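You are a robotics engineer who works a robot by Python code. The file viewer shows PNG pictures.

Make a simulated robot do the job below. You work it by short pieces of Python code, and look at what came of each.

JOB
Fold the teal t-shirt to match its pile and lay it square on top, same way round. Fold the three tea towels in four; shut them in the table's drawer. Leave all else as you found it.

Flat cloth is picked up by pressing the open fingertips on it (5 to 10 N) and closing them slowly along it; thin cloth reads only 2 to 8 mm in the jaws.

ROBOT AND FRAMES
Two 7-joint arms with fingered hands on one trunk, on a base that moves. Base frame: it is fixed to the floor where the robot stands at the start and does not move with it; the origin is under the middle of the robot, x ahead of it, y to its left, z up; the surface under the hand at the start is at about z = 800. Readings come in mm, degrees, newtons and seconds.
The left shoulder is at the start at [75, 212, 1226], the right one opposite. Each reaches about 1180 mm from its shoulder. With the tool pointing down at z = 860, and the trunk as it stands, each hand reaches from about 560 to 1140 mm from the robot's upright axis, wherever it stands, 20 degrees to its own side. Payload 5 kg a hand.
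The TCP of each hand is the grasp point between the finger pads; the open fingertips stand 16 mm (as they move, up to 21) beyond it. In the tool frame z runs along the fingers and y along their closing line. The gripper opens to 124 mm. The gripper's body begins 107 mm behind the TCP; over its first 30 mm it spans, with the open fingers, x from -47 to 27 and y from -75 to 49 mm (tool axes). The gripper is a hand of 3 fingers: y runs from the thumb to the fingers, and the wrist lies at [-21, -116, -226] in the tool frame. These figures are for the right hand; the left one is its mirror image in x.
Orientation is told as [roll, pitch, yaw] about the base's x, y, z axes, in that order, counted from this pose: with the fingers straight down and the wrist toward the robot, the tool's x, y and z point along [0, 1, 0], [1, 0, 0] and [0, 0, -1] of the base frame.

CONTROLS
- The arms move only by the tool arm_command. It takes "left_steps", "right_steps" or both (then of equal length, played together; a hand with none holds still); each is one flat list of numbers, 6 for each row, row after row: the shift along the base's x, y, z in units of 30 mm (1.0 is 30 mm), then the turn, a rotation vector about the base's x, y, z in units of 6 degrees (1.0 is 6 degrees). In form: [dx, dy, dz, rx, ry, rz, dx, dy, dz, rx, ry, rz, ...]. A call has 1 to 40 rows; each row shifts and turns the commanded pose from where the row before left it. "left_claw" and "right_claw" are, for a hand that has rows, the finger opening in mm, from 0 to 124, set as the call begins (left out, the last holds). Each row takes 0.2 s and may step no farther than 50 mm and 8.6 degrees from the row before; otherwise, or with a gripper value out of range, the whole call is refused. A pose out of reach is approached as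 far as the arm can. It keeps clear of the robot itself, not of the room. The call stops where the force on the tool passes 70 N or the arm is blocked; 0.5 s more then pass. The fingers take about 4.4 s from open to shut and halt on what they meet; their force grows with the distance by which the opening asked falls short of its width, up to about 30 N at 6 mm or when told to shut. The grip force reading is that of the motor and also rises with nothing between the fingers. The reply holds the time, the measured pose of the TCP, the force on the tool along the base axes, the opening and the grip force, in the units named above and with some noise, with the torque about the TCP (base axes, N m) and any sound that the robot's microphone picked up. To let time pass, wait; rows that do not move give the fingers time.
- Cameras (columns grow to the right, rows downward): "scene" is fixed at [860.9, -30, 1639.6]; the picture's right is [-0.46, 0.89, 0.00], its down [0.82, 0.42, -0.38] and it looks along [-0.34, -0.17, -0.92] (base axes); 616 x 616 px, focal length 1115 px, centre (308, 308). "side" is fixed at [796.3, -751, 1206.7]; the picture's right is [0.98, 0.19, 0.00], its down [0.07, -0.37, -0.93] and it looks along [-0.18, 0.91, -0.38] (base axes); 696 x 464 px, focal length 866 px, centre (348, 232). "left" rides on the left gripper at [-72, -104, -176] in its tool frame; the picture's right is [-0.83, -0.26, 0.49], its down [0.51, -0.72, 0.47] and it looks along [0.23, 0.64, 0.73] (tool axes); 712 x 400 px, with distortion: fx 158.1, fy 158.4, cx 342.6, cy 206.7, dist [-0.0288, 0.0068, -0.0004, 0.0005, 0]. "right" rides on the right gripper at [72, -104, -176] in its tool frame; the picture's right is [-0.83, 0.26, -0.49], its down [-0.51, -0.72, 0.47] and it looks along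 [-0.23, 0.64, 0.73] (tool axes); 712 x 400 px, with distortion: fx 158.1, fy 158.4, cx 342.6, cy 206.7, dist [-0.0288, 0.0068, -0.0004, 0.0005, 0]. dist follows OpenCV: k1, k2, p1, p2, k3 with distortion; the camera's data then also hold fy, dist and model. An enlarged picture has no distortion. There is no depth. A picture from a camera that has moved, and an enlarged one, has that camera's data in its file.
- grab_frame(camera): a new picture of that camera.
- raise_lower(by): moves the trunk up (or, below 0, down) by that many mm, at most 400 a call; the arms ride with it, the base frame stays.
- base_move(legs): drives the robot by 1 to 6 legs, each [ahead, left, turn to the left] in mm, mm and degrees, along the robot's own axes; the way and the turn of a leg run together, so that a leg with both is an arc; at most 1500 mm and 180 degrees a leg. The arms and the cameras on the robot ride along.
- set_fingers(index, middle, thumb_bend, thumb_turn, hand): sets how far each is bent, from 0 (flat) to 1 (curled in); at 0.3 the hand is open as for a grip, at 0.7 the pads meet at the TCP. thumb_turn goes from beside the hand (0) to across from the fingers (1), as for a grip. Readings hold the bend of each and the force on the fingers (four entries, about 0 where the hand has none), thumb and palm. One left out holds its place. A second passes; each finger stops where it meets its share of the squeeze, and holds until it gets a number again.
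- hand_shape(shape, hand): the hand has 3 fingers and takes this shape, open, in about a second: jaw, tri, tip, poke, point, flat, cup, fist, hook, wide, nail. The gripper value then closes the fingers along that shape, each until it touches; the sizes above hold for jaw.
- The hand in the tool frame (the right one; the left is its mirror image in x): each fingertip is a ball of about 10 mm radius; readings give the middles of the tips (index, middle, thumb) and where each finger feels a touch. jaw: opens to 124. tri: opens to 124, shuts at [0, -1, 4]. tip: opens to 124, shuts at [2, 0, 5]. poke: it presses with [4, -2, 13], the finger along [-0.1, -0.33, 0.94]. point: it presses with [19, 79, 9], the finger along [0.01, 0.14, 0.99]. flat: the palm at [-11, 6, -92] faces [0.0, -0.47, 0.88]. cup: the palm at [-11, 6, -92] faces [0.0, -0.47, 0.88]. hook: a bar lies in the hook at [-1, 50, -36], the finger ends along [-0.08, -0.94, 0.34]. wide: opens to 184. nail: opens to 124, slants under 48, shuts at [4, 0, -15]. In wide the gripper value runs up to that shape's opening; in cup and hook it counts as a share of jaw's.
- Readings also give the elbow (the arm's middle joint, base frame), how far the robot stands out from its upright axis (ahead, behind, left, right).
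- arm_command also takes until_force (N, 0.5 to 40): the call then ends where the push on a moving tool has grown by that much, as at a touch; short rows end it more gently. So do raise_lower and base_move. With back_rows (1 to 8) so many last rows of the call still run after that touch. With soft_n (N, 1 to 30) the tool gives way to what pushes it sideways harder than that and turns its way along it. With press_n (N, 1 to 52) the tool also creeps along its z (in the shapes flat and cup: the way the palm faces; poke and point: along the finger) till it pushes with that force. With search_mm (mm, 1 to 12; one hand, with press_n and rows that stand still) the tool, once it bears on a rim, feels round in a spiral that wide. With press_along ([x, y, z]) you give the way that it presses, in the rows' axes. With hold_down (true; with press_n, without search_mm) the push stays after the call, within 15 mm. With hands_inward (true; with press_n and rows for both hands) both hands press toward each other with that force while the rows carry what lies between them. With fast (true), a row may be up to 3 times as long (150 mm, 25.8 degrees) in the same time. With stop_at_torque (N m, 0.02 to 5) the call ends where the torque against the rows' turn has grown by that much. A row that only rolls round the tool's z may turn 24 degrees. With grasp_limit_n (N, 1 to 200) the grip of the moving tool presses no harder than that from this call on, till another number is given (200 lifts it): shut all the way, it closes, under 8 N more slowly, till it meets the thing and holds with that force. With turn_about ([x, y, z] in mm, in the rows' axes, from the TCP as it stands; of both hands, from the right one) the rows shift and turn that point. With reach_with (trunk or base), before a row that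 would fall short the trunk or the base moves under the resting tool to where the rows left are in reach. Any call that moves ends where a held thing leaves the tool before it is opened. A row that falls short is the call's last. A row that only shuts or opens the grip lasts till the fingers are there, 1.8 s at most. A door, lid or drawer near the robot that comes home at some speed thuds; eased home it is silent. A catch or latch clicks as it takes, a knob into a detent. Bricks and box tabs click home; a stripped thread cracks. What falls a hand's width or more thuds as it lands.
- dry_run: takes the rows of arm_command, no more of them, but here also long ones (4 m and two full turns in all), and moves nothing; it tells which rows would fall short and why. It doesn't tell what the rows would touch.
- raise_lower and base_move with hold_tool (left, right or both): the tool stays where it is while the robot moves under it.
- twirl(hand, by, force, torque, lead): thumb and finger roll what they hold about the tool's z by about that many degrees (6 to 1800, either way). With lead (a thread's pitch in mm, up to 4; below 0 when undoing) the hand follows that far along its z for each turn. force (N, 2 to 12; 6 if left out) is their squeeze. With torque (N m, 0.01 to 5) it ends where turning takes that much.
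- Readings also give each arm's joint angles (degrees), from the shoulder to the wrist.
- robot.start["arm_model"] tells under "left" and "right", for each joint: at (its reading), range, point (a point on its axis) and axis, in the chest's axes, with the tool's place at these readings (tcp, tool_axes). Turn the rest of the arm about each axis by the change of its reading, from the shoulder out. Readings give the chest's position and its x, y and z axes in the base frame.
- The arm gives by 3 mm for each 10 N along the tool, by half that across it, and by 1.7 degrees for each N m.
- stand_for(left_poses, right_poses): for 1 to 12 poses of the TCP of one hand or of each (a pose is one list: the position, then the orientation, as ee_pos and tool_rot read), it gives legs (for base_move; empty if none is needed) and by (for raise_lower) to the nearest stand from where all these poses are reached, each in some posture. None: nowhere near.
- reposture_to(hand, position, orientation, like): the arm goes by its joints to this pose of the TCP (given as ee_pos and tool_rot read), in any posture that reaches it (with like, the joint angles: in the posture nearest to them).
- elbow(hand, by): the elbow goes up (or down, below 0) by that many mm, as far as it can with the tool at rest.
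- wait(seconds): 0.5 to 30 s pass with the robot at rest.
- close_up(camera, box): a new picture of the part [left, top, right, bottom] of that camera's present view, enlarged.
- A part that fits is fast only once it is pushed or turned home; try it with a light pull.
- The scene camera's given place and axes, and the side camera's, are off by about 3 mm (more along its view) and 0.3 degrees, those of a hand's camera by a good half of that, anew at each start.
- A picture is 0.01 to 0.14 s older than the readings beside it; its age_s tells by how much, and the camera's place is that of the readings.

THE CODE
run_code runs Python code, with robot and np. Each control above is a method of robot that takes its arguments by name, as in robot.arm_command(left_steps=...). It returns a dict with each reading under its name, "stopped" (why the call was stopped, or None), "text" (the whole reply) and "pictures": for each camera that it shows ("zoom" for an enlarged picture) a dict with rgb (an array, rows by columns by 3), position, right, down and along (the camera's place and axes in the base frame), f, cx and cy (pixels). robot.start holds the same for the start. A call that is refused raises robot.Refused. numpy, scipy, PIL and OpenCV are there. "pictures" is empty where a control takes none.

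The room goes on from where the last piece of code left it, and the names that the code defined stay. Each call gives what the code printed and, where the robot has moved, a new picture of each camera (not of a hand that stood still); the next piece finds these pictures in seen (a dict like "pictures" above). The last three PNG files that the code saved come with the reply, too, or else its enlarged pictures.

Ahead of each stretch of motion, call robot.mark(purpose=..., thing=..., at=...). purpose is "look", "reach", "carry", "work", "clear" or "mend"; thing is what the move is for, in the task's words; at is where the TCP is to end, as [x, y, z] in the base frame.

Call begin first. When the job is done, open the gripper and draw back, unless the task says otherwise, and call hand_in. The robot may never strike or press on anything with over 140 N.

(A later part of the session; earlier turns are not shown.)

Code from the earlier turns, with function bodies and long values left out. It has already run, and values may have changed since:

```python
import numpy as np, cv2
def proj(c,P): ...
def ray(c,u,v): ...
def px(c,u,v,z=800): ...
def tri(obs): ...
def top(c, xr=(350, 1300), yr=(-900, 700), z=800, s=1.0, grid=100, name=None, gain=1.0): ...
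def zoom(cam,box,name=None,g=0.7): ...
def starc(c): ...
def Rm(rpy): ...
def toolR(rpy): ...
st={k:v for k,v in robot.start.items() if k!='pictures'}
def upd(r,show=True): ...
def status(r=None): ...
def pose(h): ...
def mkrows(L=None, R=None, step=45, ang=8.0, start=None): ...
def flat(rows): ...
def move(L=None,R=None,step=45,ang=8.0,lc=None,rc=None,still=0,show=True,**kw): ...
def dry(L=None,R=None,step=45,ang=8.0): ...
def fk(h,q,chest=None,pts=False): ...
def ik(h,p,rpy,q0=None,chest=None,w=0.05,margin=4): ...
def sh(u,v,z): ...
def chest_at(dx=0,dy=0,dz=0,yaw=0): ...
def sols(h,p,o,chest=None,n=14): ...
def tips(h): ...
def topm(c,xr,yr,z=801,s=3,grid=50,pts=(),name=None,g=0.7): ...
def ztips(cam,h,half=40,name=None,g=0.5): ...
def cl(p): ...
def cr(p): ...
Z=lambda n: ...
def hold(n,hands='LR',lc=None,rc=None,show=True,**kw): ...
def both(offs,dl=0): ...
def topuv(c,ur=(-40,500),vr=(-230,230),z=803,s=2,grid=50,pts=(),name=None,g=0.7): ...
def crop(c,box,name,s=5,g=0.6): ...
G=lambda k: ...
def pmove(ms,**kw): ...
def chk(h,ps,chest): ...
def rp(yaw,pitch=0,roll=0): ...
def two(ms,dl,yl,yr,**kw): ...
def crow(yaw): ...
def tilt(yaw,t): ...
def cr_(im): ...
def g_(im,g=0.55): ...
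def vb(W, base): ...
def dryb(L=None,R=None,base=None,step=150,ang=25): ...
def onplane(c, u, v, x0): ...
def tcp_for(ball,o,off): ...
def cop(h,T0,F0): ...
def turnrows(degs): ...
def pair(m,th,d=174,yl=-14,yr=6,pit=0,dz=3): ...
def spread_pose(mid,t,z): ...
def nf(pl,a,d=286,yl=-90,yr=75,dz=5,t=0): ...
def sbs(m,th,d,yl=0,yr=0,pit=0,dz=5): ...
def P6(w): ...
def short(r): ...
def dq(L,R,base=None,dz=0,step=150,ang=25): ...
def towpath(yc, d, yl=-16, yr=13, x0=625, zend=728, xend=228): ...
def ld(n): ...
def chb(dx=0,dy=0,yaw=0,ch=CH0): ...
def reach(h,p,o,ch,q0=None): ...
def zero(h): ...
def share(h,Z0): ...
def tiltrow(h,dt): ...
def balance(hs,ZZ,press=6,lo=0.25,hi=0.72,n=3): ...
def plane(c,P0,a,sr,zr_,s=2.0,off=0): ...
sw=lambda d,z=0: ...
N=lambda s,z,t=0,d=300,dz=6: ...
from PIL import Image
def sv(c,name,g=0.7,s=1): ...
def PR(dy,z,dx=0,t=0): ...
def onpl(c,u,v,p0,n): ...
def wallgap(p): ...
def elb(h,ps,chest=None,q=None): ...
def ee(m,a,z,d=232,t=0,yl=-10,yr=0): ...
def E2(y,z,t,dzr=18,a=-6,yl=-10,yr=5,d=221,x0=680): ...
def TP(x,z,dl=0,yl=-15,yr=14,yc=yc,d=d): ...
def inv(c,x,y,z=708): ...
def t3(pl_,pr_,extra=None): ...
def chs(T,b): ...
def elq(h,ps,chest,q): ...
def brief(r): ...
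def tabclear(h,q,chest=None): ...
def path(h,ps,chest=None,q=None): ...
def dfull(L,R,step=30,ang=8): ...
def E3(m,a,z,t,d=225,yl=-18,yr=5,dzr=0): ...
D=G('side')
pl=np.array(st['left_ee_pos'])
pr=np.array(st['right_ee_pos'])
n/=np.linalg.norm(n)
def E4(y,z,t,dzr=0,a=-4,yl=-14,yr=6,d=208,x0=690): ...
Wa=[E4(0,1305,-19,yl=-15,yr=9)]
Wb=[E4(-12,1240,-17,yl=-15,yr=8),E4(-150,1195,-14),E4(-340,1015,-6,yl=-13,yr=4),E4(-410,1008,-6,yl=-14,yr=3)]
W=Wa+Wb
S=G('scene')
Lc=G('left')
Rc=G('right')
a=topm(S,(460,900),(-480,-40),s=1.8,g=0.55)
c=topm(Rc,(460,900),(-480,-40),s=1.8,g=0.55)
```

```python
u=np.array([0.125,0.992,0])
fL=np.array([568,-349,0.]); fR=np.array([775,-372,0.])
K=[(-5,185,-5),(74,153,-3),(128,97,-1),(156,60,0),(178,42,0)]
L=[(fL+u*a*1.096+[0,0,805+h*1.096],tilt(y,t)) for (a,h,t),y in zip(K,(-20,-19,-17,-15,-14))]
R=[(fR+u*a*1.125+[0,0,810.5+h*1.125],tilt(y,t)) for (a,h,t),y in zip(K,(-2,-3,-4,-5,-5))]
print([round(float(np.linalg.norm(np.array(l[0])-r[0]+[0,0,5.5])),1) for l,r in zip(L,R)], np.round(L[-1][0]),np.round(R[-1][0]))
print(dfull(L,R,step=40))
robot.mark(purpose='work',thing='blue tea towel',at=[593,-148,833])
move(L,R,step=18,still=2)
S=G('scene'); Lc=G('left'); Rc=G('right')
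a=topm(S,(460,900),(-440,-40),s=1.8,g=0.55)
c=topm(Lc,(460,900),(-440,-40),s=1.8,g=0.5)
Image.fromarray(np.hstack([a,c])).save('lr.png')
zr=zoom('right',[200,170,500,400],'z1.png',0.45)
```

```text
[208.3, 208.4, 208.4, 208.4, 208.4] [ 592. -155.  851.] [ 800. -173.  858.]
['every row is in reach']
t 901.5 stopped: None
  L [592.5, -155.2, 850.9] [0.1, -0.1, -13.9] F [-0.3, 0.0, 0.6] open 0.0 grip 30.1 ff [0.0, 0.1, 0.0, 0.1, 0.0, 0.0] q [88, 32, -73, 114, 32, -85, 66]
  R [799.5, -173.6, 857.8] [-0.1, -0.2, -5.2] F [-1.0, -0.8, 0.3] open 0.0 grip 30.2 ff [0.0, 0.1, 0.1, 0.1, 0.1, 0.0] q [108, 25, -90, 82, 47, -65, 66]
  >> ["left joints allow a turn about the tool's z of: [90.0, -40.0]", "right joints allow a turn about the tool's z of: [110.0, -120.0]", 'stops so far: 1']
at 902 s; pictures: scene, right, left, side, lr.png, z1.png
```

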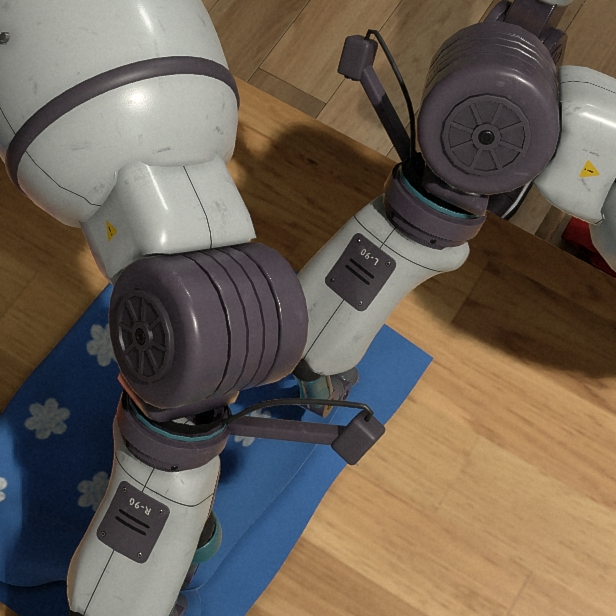

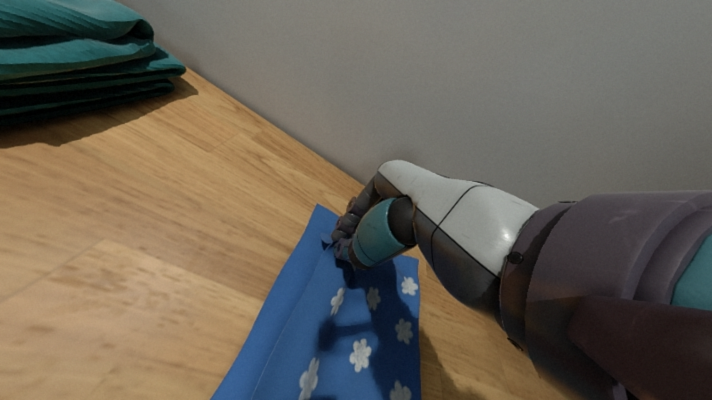

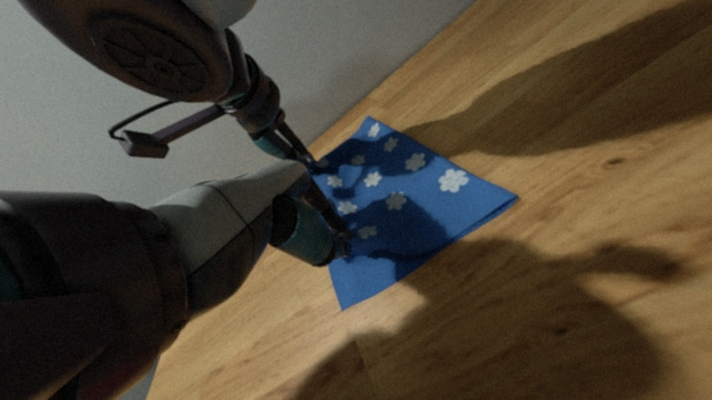

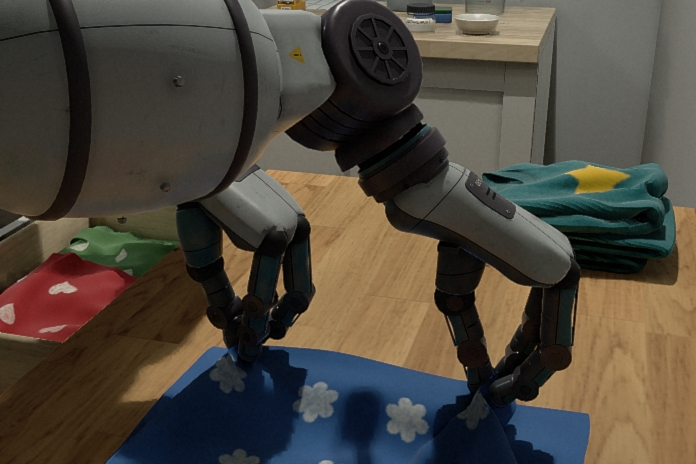

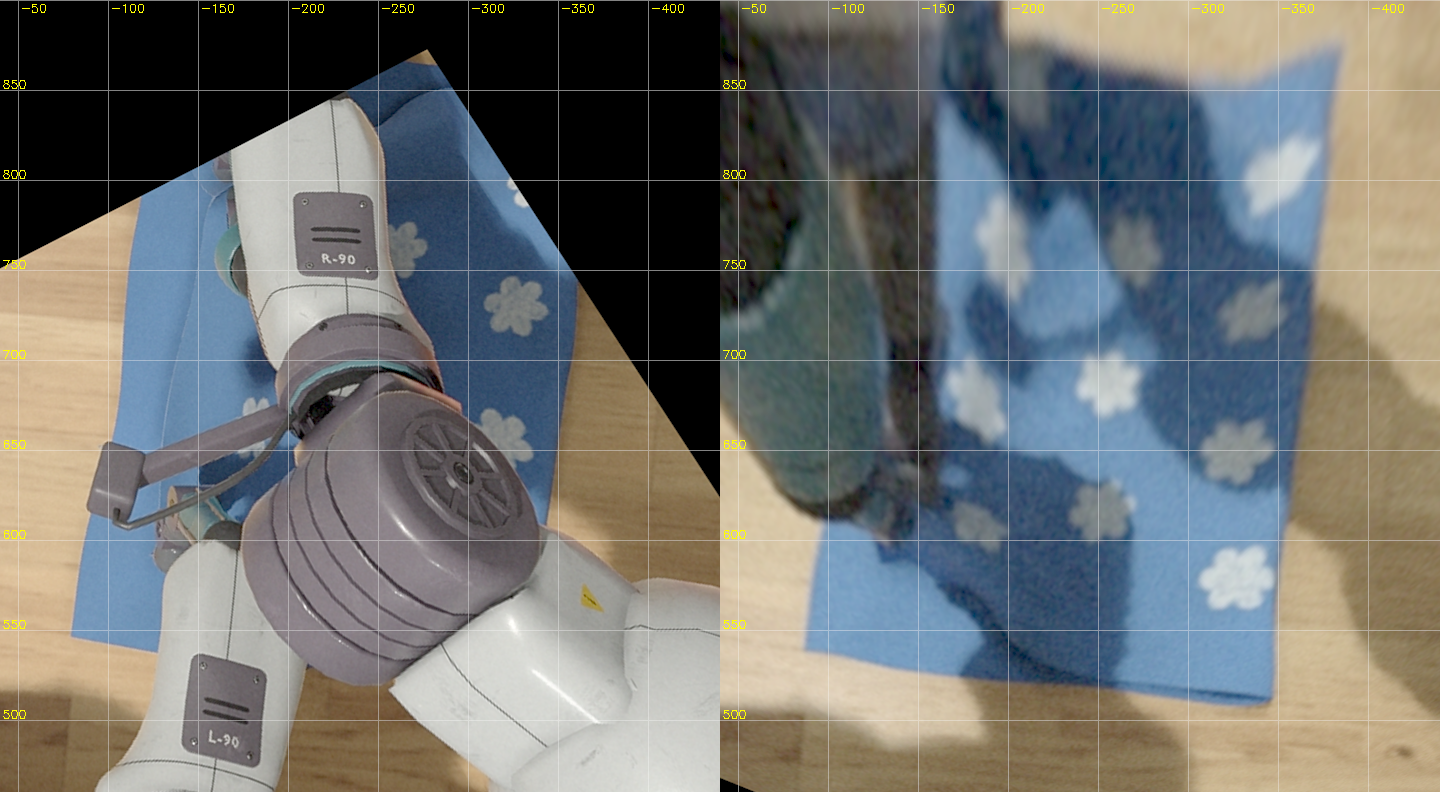

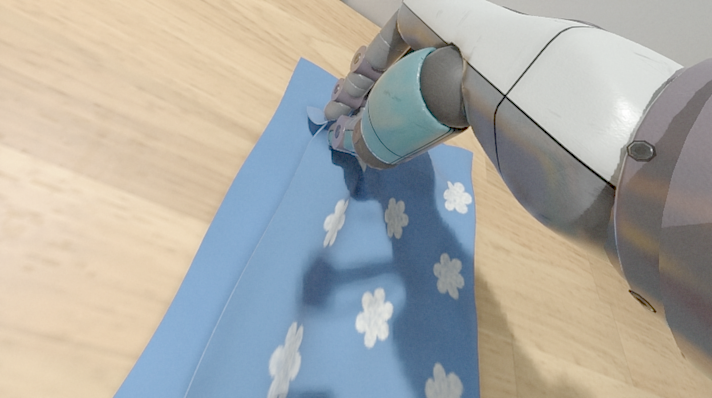

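```python
L=[((593,-151,832),tilt(-13,0))]; R=[((800,-169,838),tilt(-5,0))]
move(L,R,step=10,show=False)
robot.mark(purpose='clear',thing='blue tea towel',at=[593,-151,875])
hold(7,lc=54,rc=54,show=False)
L=[((593,-151,870),tilt(-13,0)),((620,-145,888),tilt(-18,0)),((680,-135,885),tilt(-22,0))]
R=[((800,-169,876),tilt(-5,0)),((770,-265,895),tilt(2,0)),((684,-335,890),tilt(7,0))]
print(dfull(L,R,step=32)); path('right',R)
robot.mark(purpose='reach',thing='blue tea towel',at=[700,-140,815])
move(L,R,step=32,lc=58,rc=58,still=1)
S=G('scene'); Lc=G('left'); Rc=G('right')
a=topm(S,(460,900),(-420,-50),s=1.7,g=0.55)
b=topm(Lc,(460,900),(-420,-50),s=1.7,g=0.5)
c=topm(Rc,(460,900),(-420,-50),s=1.7,g=0.5)
Image.fromarray(np.hstack([a,b,c])).save('lr.png')
```

```text
>> ["left joints allow a turn about the tool's z of: [90.0, -40.0]", "right joints allow a turn about the tool's z of: [110.0, -110.0]", 'stops so far: 1']
['every row is in reach']
  r [800, -169, 876] [108, 25, -89, 82, 48, -67, 65] err 0.0 elbow [382.0, -502.0, 1143.0] wall 386 table 302
  r [770, -265, 895] [109, 37, -88, 90, 53, -61, 54] err 0.0 elbow [329.0, -588.0, 1158.0] wall 296 table 321
  r [684, -335, 890] [108, 51, -89, 103, 55, -58, 49] err 0.0 elbow [247.0, -668.0, 1163.0] wall 208 table 316
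t 908.7 stopped: None
  L [680.1, -135.1, 885.1] [-0.6, 0.0, -22.1] F [-0.5, -0.2, 0.6] open 57.0 grip 0.0 ff [0.0, 0.1, 0.0, 0.0, 0.0, 0.0] q [92, 34, -70, 104, 42, -74, 50]
  R [684.0, -334.9, 890.7] [0.4, 0.5, 7.1] F [-0.8, -0.6, 0.5] open 55.9 grip 0.1 ff [0.0, 0.0, 0.0, 0.0, 0.1, 0.0] q [108, 51, -88, 103, 55, -58, 49]
  >> ["left joints allow a turn about the tool's z of: [210.0, -130.0]", "right joints allow a turn about the tool's z of: [140.0, -200.0]", 'stops so far: 1']
at 909 s; pictures: scene, right, left, side, lr.png
```

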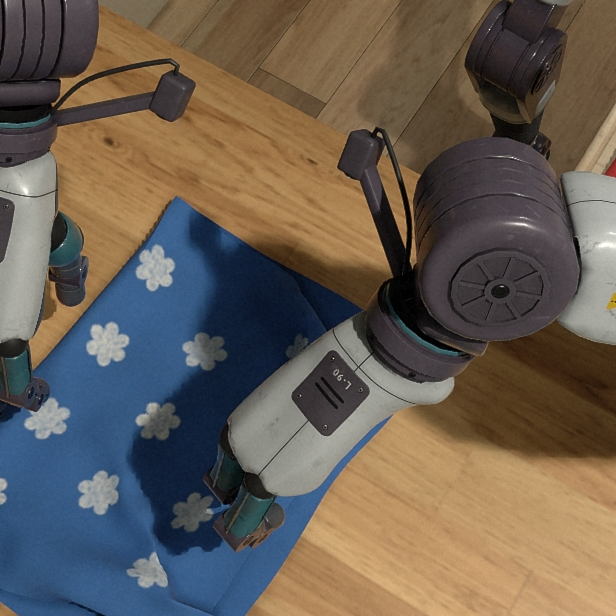

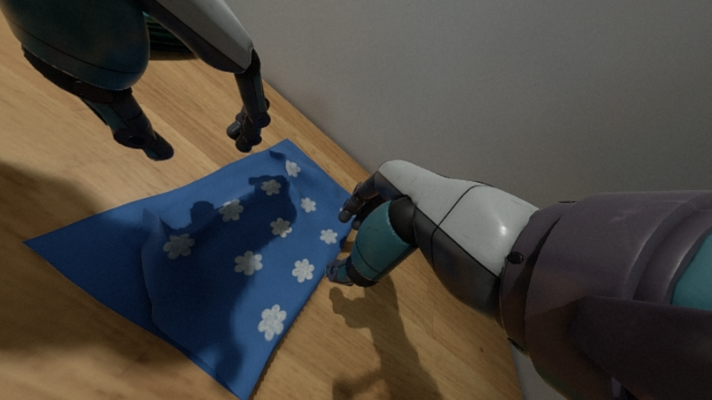

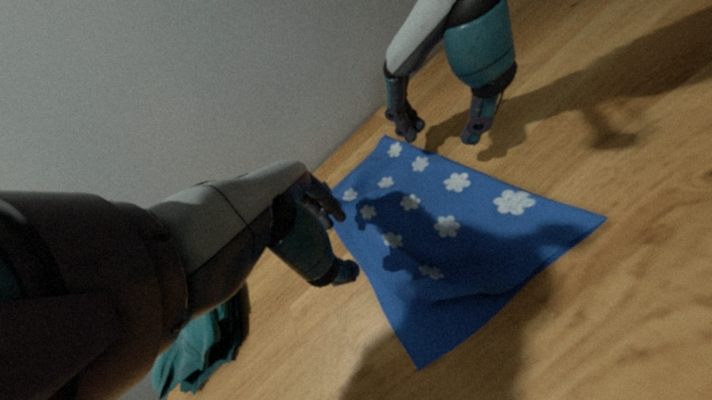

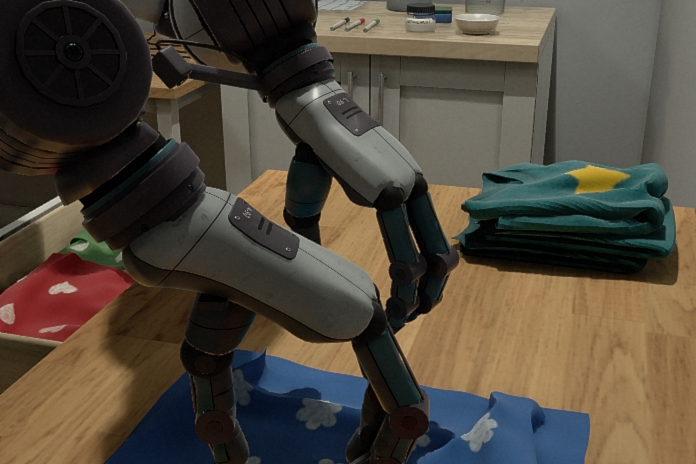

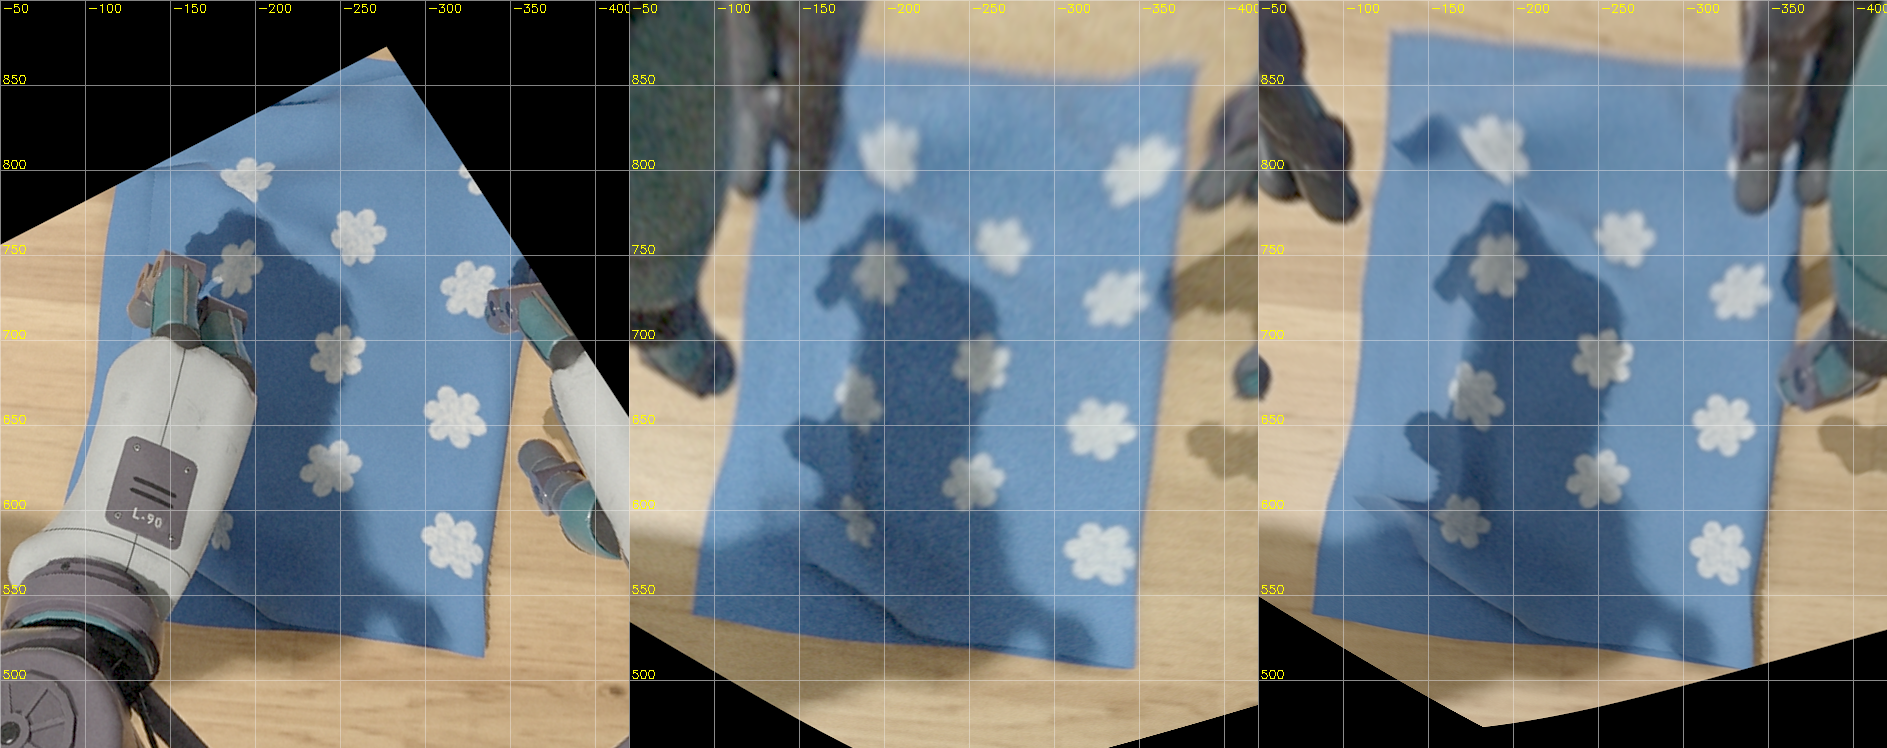

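```python
L=[((703,-147,845),tilt(-22.5,-1)),((703,-147,821),tilt(-22.5,-1))]
R=[((684.5,-337,851),tilt(7.5,-0.3)),((684.5,-337,828),tilt(7.5,-0.3))]
print(dfull(L,R))
move(L,R,step=24,show=False)
hold(5,press_n=8)
zr=zoom('right',[270,170,430,320],'z1.png',0.45)
hold(10,lc=0,rc=0,press_n=8)
print(st['left_fingertips'],st['right_fingertips'])
pl,ol=pose('left'); pr,orr=pose('right')
robot.mark(purpose='work',thing='blue tea towel',at=[703,-147,1010])
move([(pl+[0,0,60],ol)],[(pr+[0,0,60],orr)],step=20)
print(st['left_fingertips'],st['right_fingertips'])
z=zoom('scene',[60,260,420,616],'z3.png',0.5)
```

```text
['every row is in reach']
  >> ["left joints allow a turn about the tool's z of: [200.0, -130.0]", "right joints allow a turn about the tool's z of: [140.0, -190.0]", 'stops so far: 1']
t 911.9 stopped: None
  L [703.5, -147.3, 814.8] [0.3, -0.9, -22.4] F [0.2, 0.2, 8.1] open 58.1 grip 0.0 ff [0.1, 0.1, 0.0, 0.0, 0.1, 0.1] q [88, 31, -72, 97, 37, -68, 48]
  R [685.0, -336.8, 820.8] [-0.4, -0.6, 7.6] F [0.0, -1.7, 8.2] open 57.5 grip 0.1 ff [0.0, 0.0, 0.0, 0.0, 0.1, 0.0] q [103, 50, -91, 101, 49, -52, 51]
  >> ['stops so far: 1']
t 916.9 stopped: None
  L [702.8, -148.1, 814.6] [0.1, -1.3, -22.4] F [-1.9, -1.3, 7.9] open 0.0 grip 30.1 ff [0.0, 0.1, 0.0, 0.1, 0.1, 0.0] q [88, 31, -72, 97, 37, -68, 48]
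  R [684.6, -335.2, 822.2] [-0.1, -0.9, 7.6] F [0.0, 1.2, 7.8] open 0.0 grip 30.0 ff [0.1, 0.0, 0.0, 0.1, 0.0, 0.0] q [103, 50, -91, 101, 48, -52, 51]
  >> ['stops so far: 1']
[[-9.0, 3.4, 4.8], [14.6, -1.1, 2.7], [-0.5, -13.8, 3.5]] [[6.8, 3.6, 5.0], [-14.9, 4.5, 5.1], [1.2, -16.9, 4.1]]
t 918.0 stopped: None
  L [703.7, -147.5, 868.9] [0.2, -1.2, -22.3] F [-0.5, -2.7, 0.2] open 0.0 grip 29.5 ff [0.0, 0.0, 0.1, 0.1, 0.1, 0.0] q [91, 31, -69, 99, 40, -72, 48]
  R [684.4, -336.4, 876.5] [-0.2, -0.7, 7.6] F [-0.1, 1.6, 0.3] open 0.0 grip 30.5 ff [0.0, 0.1, 0.0, 0.1, 0.0, 0.1] q [107, 51, -89, 103, 53, -56, 50]
  >> ["left joints allow a turn about the tool's z of: [200.0, -130.0]", "right joints allow a turn about the tool's z of: [130.0, -200.0]", 'stops so far: 1']
[[-9.0, 3.4, 4.8], [14.6, -1.1, 2.7], [-0.5, -13.8, 3.5]] [[6.8, 3.6, 5.0], [-16.4, 3.8, 5.6], [1.2, -16.9, 4.1]]
at 918 s; pictures: scene, right, left, side, z1.png, z3.png
```

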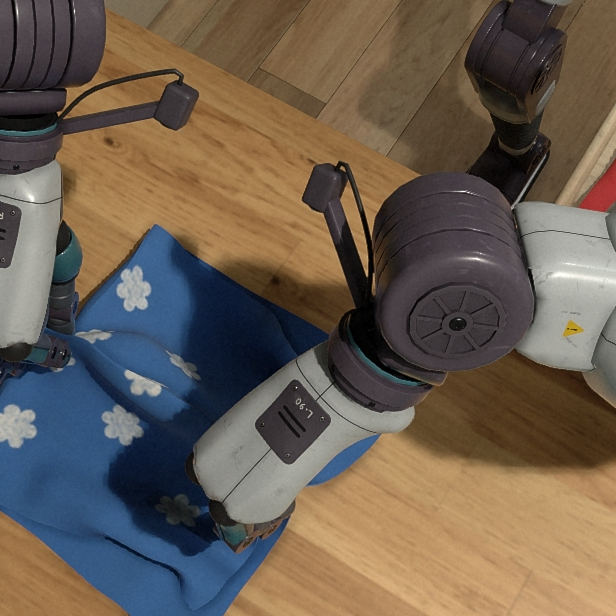

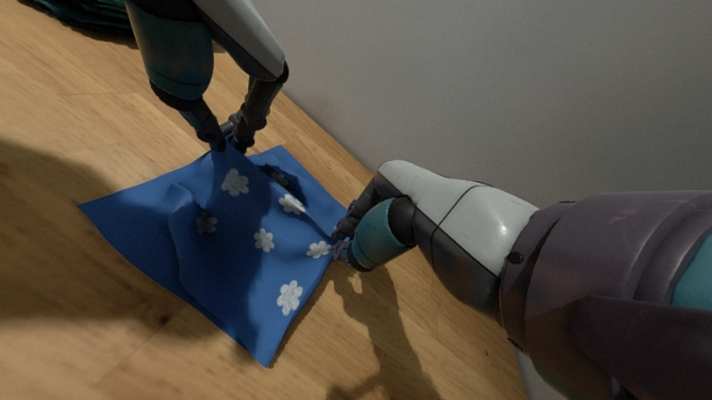

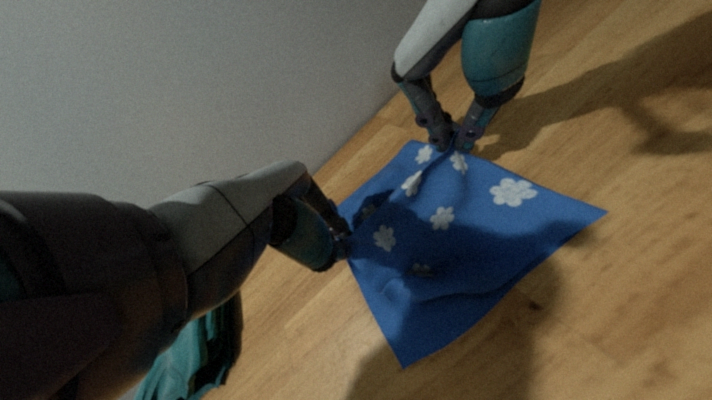

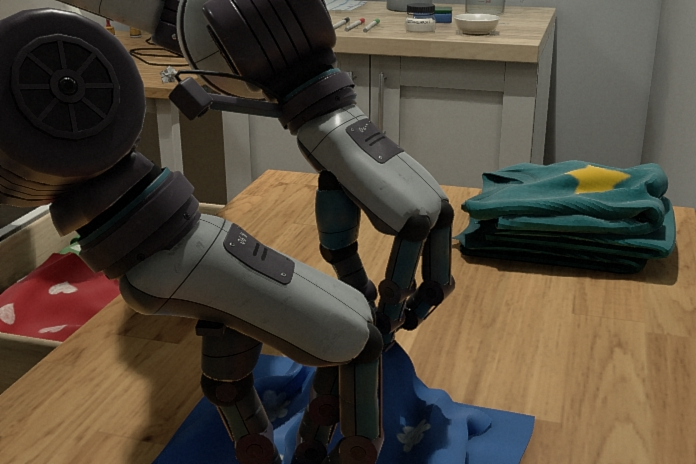

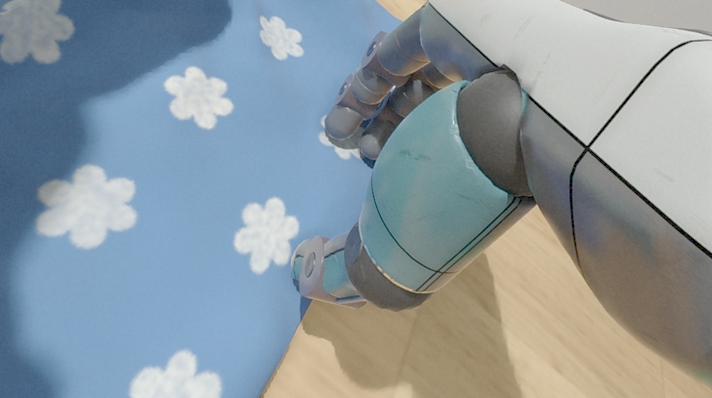

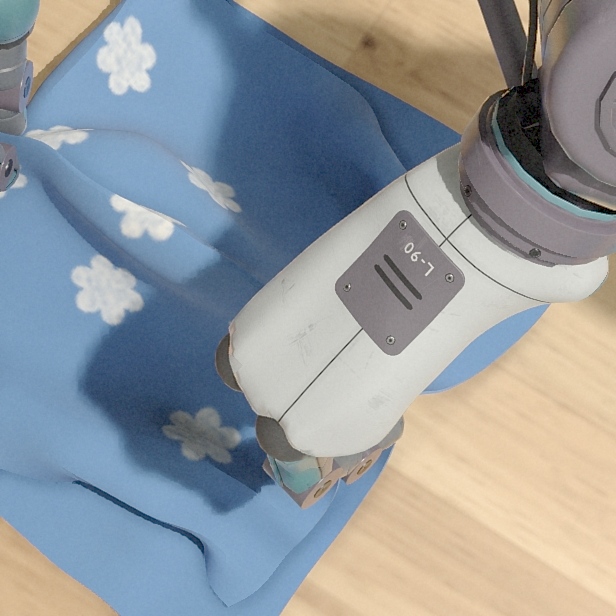

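```python
r=upd(robot.raise_lower(by=142)); brief(r)
print(st['left_fingertips'],st['right_fingertips'])
z=zoom('scene',[0,250,366,616],'z3.png',0.5)
zl=zoom('left',[290,120,520,340],'z2.png',0.42)
zr=zoom('right',[160,120,400,340],'z1.png',0.42)
```

```text
t 920.4 stopped: None
  L [704.4, -147.3, 1005.7] [0.3, -0.7, -22.2] F [-0.1, -2.7, 0.2] open 0.0 grip 29.8 ff [0.0, 0.0, 0.0, 0.1, 0.0, 0.1] q [60, 20, -50, 87, 32, -76, 30]
  R [685.0, -336.0, 1013.4] [0.1, -0.2, 7.4] F [-0.2, 2.1, 0.3] open 0.0 grip 29.8 ff [0.0, 0.0, 0.0, 0.1, 0.0, 0.1] q [65, 40, -58, 91, 47, -66, 31]
['left_elbow: [321.0, 239.1, 1111.7]', 'right_elbow: [195.0, -601.1, 1185.1]', 'trunk travel left (down, up): [-559.0, 4.0]', 'robot x, y, heading: [-94.3, -71.5, -5.6]', 'stops so far: 1'] gap 270
[[-9.0, 3.4, 4.8], [14.6, -1.1, 2.7], [-0.5, -13.8, 3.5]] [[6.8, 3.6, 5.0], [-12.7, 4.0, 6.5], [2.6, -17.0, 5.2]]
at 921 s; pictures: scene, right, left, side, z3.png, z2.png, z1.png
```

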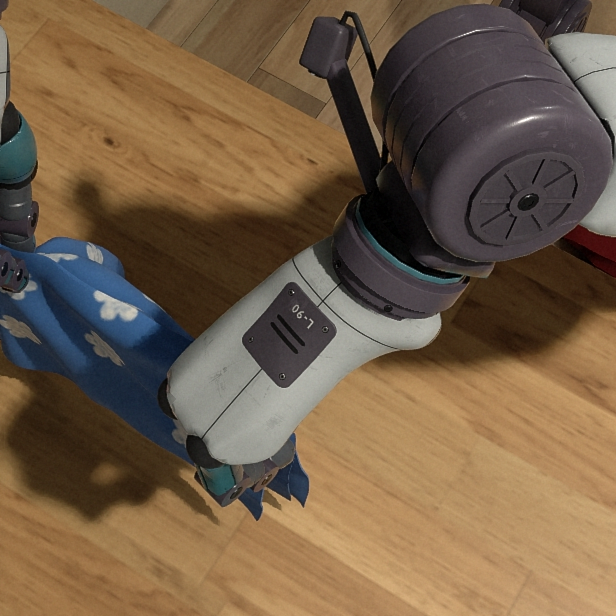

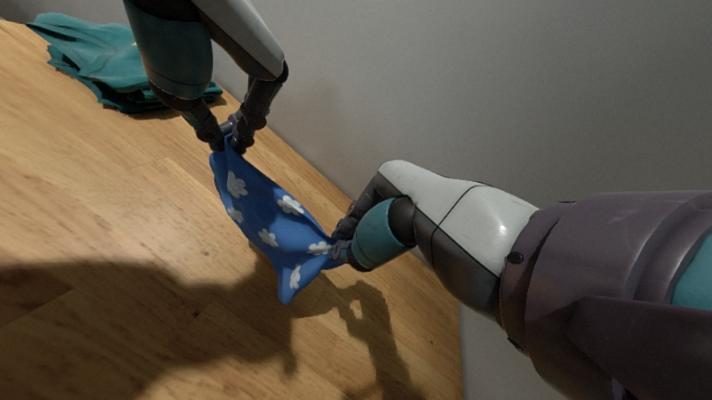

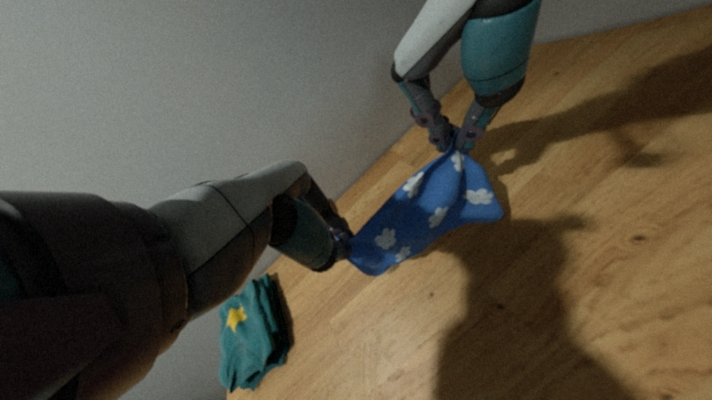

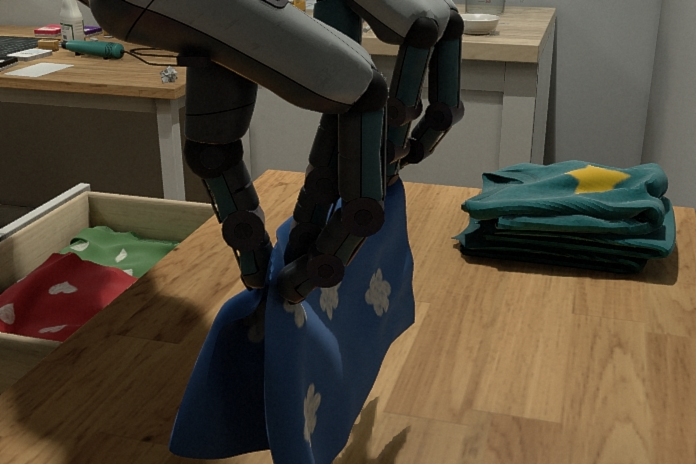

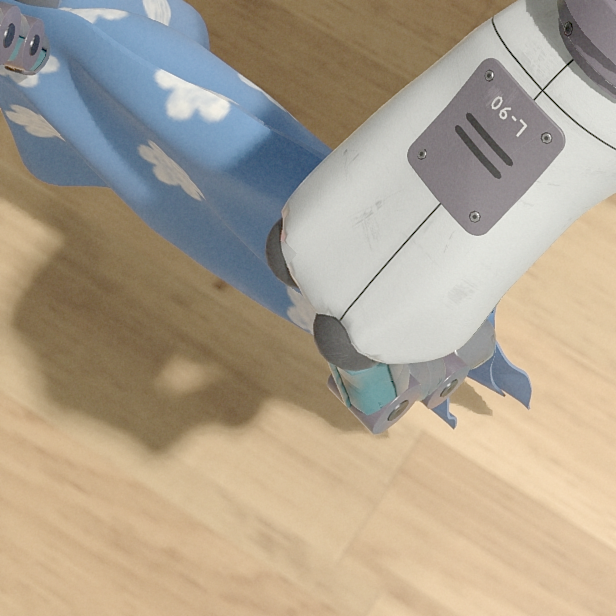

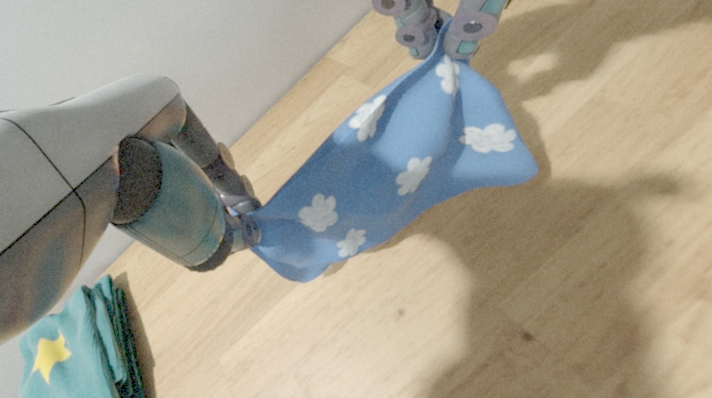

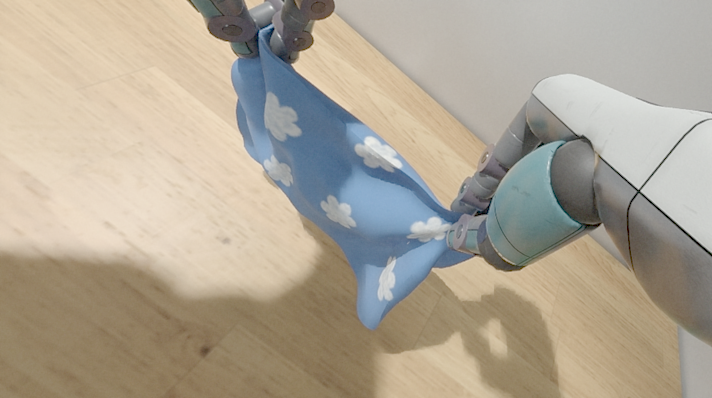

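```python
d=187; yc=159
def TP(x,z,dl=0,t=0,yl=-15,yr=14):
    l,r=sbs((x,yc+(420-x)*0.092,z),-5.3,d,yl,yr,t)
    return (l[0]+[0,0,dl],l[1]),r
W0=[sbs((645,-90,1010),-5.5,d,-15,14,-8),TP(618,1008,t=-18)]
Wa=[TP(605,978,t=-20),TP(550,948,t=-18),TP(485,900,t=-10),TP(428,870,t=-3)]
Wb=[TP(368,830),TP(318,785),TP(260,748,2)]
W=W0+Wa+Wb
print(dfull([w[0] for w in W],[w[1] for w in W],step=50,ang=10))
path('right',[w[1] for w in W]); path('left',[w[0] for w in W])
```

```text
['every row is in reach']
  r [636, -183, 1015] [61, 34, -60, 104, 30, -71, 46] err 0.0 elbow [210.0, -554.0, 1138.0] wall 318 table 369
  r [609, 48, 1013] [59, 13, -68, 102, 6, -77, 60] err 0.0 elbow [261.0, -395.0, 1089.0] wall 482 table 310
  r [596, 49, 983] [56, 14, -70, 102, 1, -75, 62] err 0.0 elbow [244.0, -400.0, 1070.0] wall 475 table 300
  r [541, 54, 953] [53, 15, -72, 107, -1, -79, 64] err 0.0 elbow [222.0, -405.0, 1048.0] wall 468 table 291
  r [476, 60, 905] [49, 15, -74, 109, 2, -84, 64] err 0.0 elbow [200.0, -400.0, 1026.0] wall 470 table 286
  r [419, 65, 875] [46, 14, -75, 111, 5, -88, 65] err 0.0 elbow [182.0, -395.0, 1009.0] wall 475 table 285
  r [359, 71, 835] [42, 14, -78, 113, 2, -90, 67] err 0.0 elbow [152.0, -394.0, 987.0] wall 472 table 291
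  r [309, 75, 790] [37, 15, -82, 113, -3, -88, 71] err 0.0 elbow [119.0, -397.0, 968.0] wall 467 table 305
  r [251, 81, 753] [33, 16, -87, 113, -10, -88, 74] err 0.0 elbow [84.0, -397.0, 950.0] wall 464 table 327
  l [654, 3, 1010] [49, 38, -43, 105, 33, -69, 31] err 0.0 elbow [235.0, 388.0, 1098.0] wall 1258 table 354
  l [627, 234, 1008] [34, 66, -35, 109, 46, -39, 27] err 0.1 elbow [92.0, 555.0, 1198.0] wall 1412 table 387
  l [614, 235, 978] [28, 66, -33, 110, 40, -34, 31] err 0.0 elbow [74.0, 557.0, 1188.0] wall 1412 table 350
  l [559, 240, 948] [19, 70, -30, 115, 34, -32, 37] err 0.0 elbow [40.0, 573.0, 1203.0] wall 1425 table 330
  l [494, 246, 900] [14, 73, -32, 118, 33, -35, 40] err 0.0 elbow [23.0, 584.0, 1222.0] wall 1434 table 314
  l [437, 251, 870] [10, 76, -34, 121, 34, -38, 42] err 0.0 elbow [13.0, 592.0, 1241.0] wall 1441 table 312
  l [377, 257, 830] [2, 78, -34, 123, 26, -36, 49] err 0.0 elbow [-4.0, 598.0, 1254.0] wall 1446 table 305
  l [327, 261, 785] [-8, 77, -32, 123, 13, -33, 57] err 0.1 elbow [-26.0, 599.0, 1248.0] wall 1445 table 302
  l [269, 267, 750] [-20, 76, -27, 123, 0, -31, 66] err 0.1 elbow [-55.0, 600.0, 1244.0] wall 1443 table 326
at 923 s; pictures: scene, side
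```

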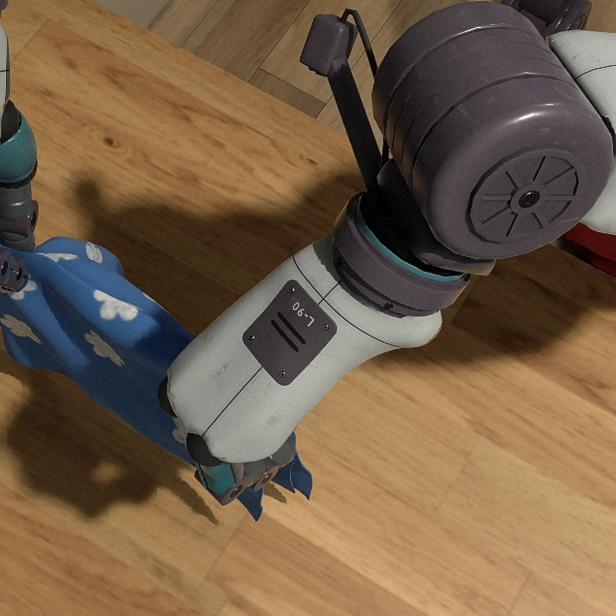

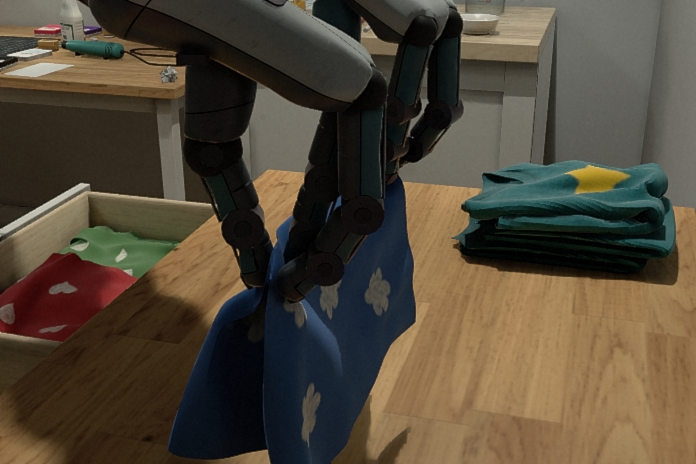

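```python
robot.mark(purpose='carry',thing='blue tea towel',at=[269,267,750])
move([w[0] for w in W0],[w[1] for w in W0],step=24,still=2)
zd=zoom('side',[130,60,480,360],'z1.png',0.45)
```

```text
t 927.4 stopped: None
  L [626.3, 234.9, 1013.5] [-0.1, -18.2, -20.5] F [-0.4, -0.3, 0.2] open 0.0 grip 29.7 ff [0.1, 0.1, 0.0, 0.0, 0.0, 0.0] q [31, 65, -31, 109, 47, -40, 25]
  R [608.7, 46.9, 1017.7] [-0.4, -18.4, 8.9] F [-0.6, -0.6, 0.2] open 0.0 grip 30.3 ff [0.0, 0.0, 0.0, 0.0, 0.0, 0.1] q [60, 13, -69, 102, 7, -78, 60]
  >> ["left joints allow a turn about the tool's z of: [190.0, -100.0]", "right joints allow a turn about the tool's z of: [80.0, -230.0]", 'stops so far: 1']
at 928 s; pictures: scene, right, left, side, z1.png
```

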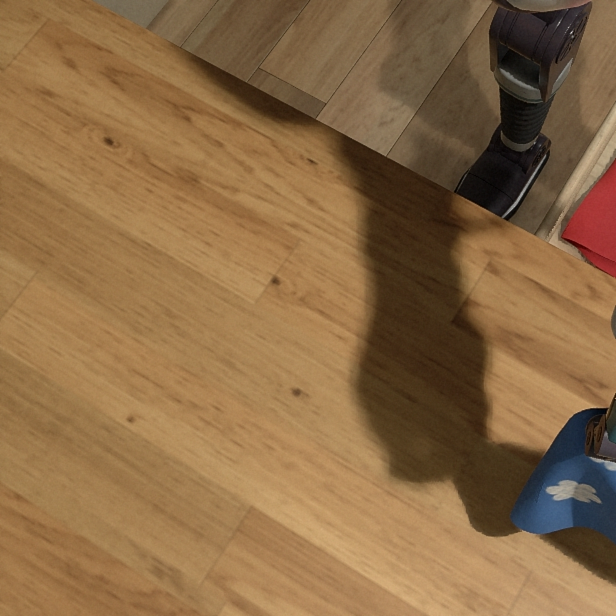

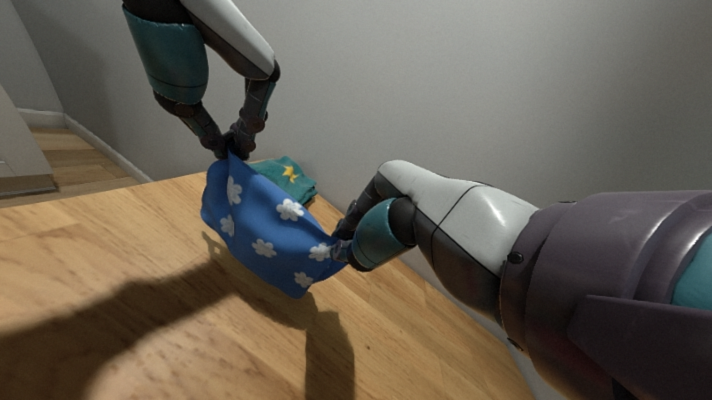

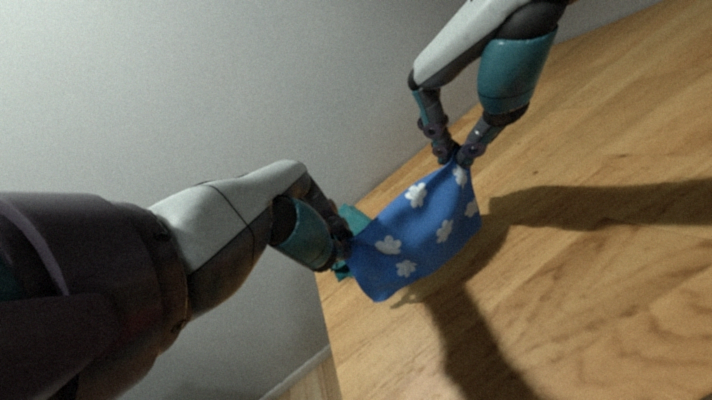

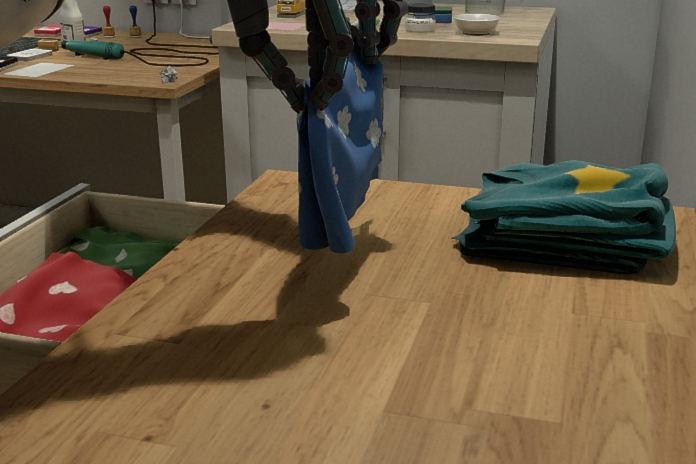

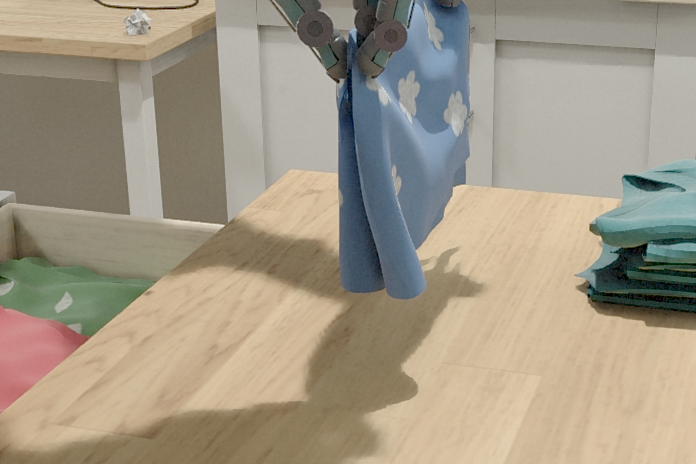

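```python
move([w[0] for w in Wa],[w[1] for w in Wa],step=18,still=1)
zd=zoom('side',[60,130,400,360],'z1.png',0.45)
zl=zoom('left',[290,120,520,340],'z2.png',0.42)
zr=zoom('right',[160,120,400,340],'z3.png',0.42)
```

```text
t 933.6 stopped: None
  L [436.0, 251.6, 870.2] [0.1, -3.2, -20.1] F [-0.1, -0.2, 0.6] open 0.0 grip 30.2 ff [0.0, 0.0, 0.1, 0.1, 0.0, 0.0] q [6, 74, -29, 121, 35, -40, 39]
  R [419.1, 65.1, 875.2] [0.0, -2.8, 8.7] F [-0.4, -0.7, 0.3] open 0.0 grip 30.1 ff [0.0, 0.0, 0.0, 0.1, 0.1, 0.1] q [46, 14, -75, 111, 6, -88, 65]
  >> ["left joints allow a turn about the tool's z of: [210.0, -90.0]", "right joints allow a turn about the tool's z of: [80.0, -250.0]", 'stops so far: 1']
at 934 s; pictures: scene, right, left, side, z1.png, z2.png, z3.png
```

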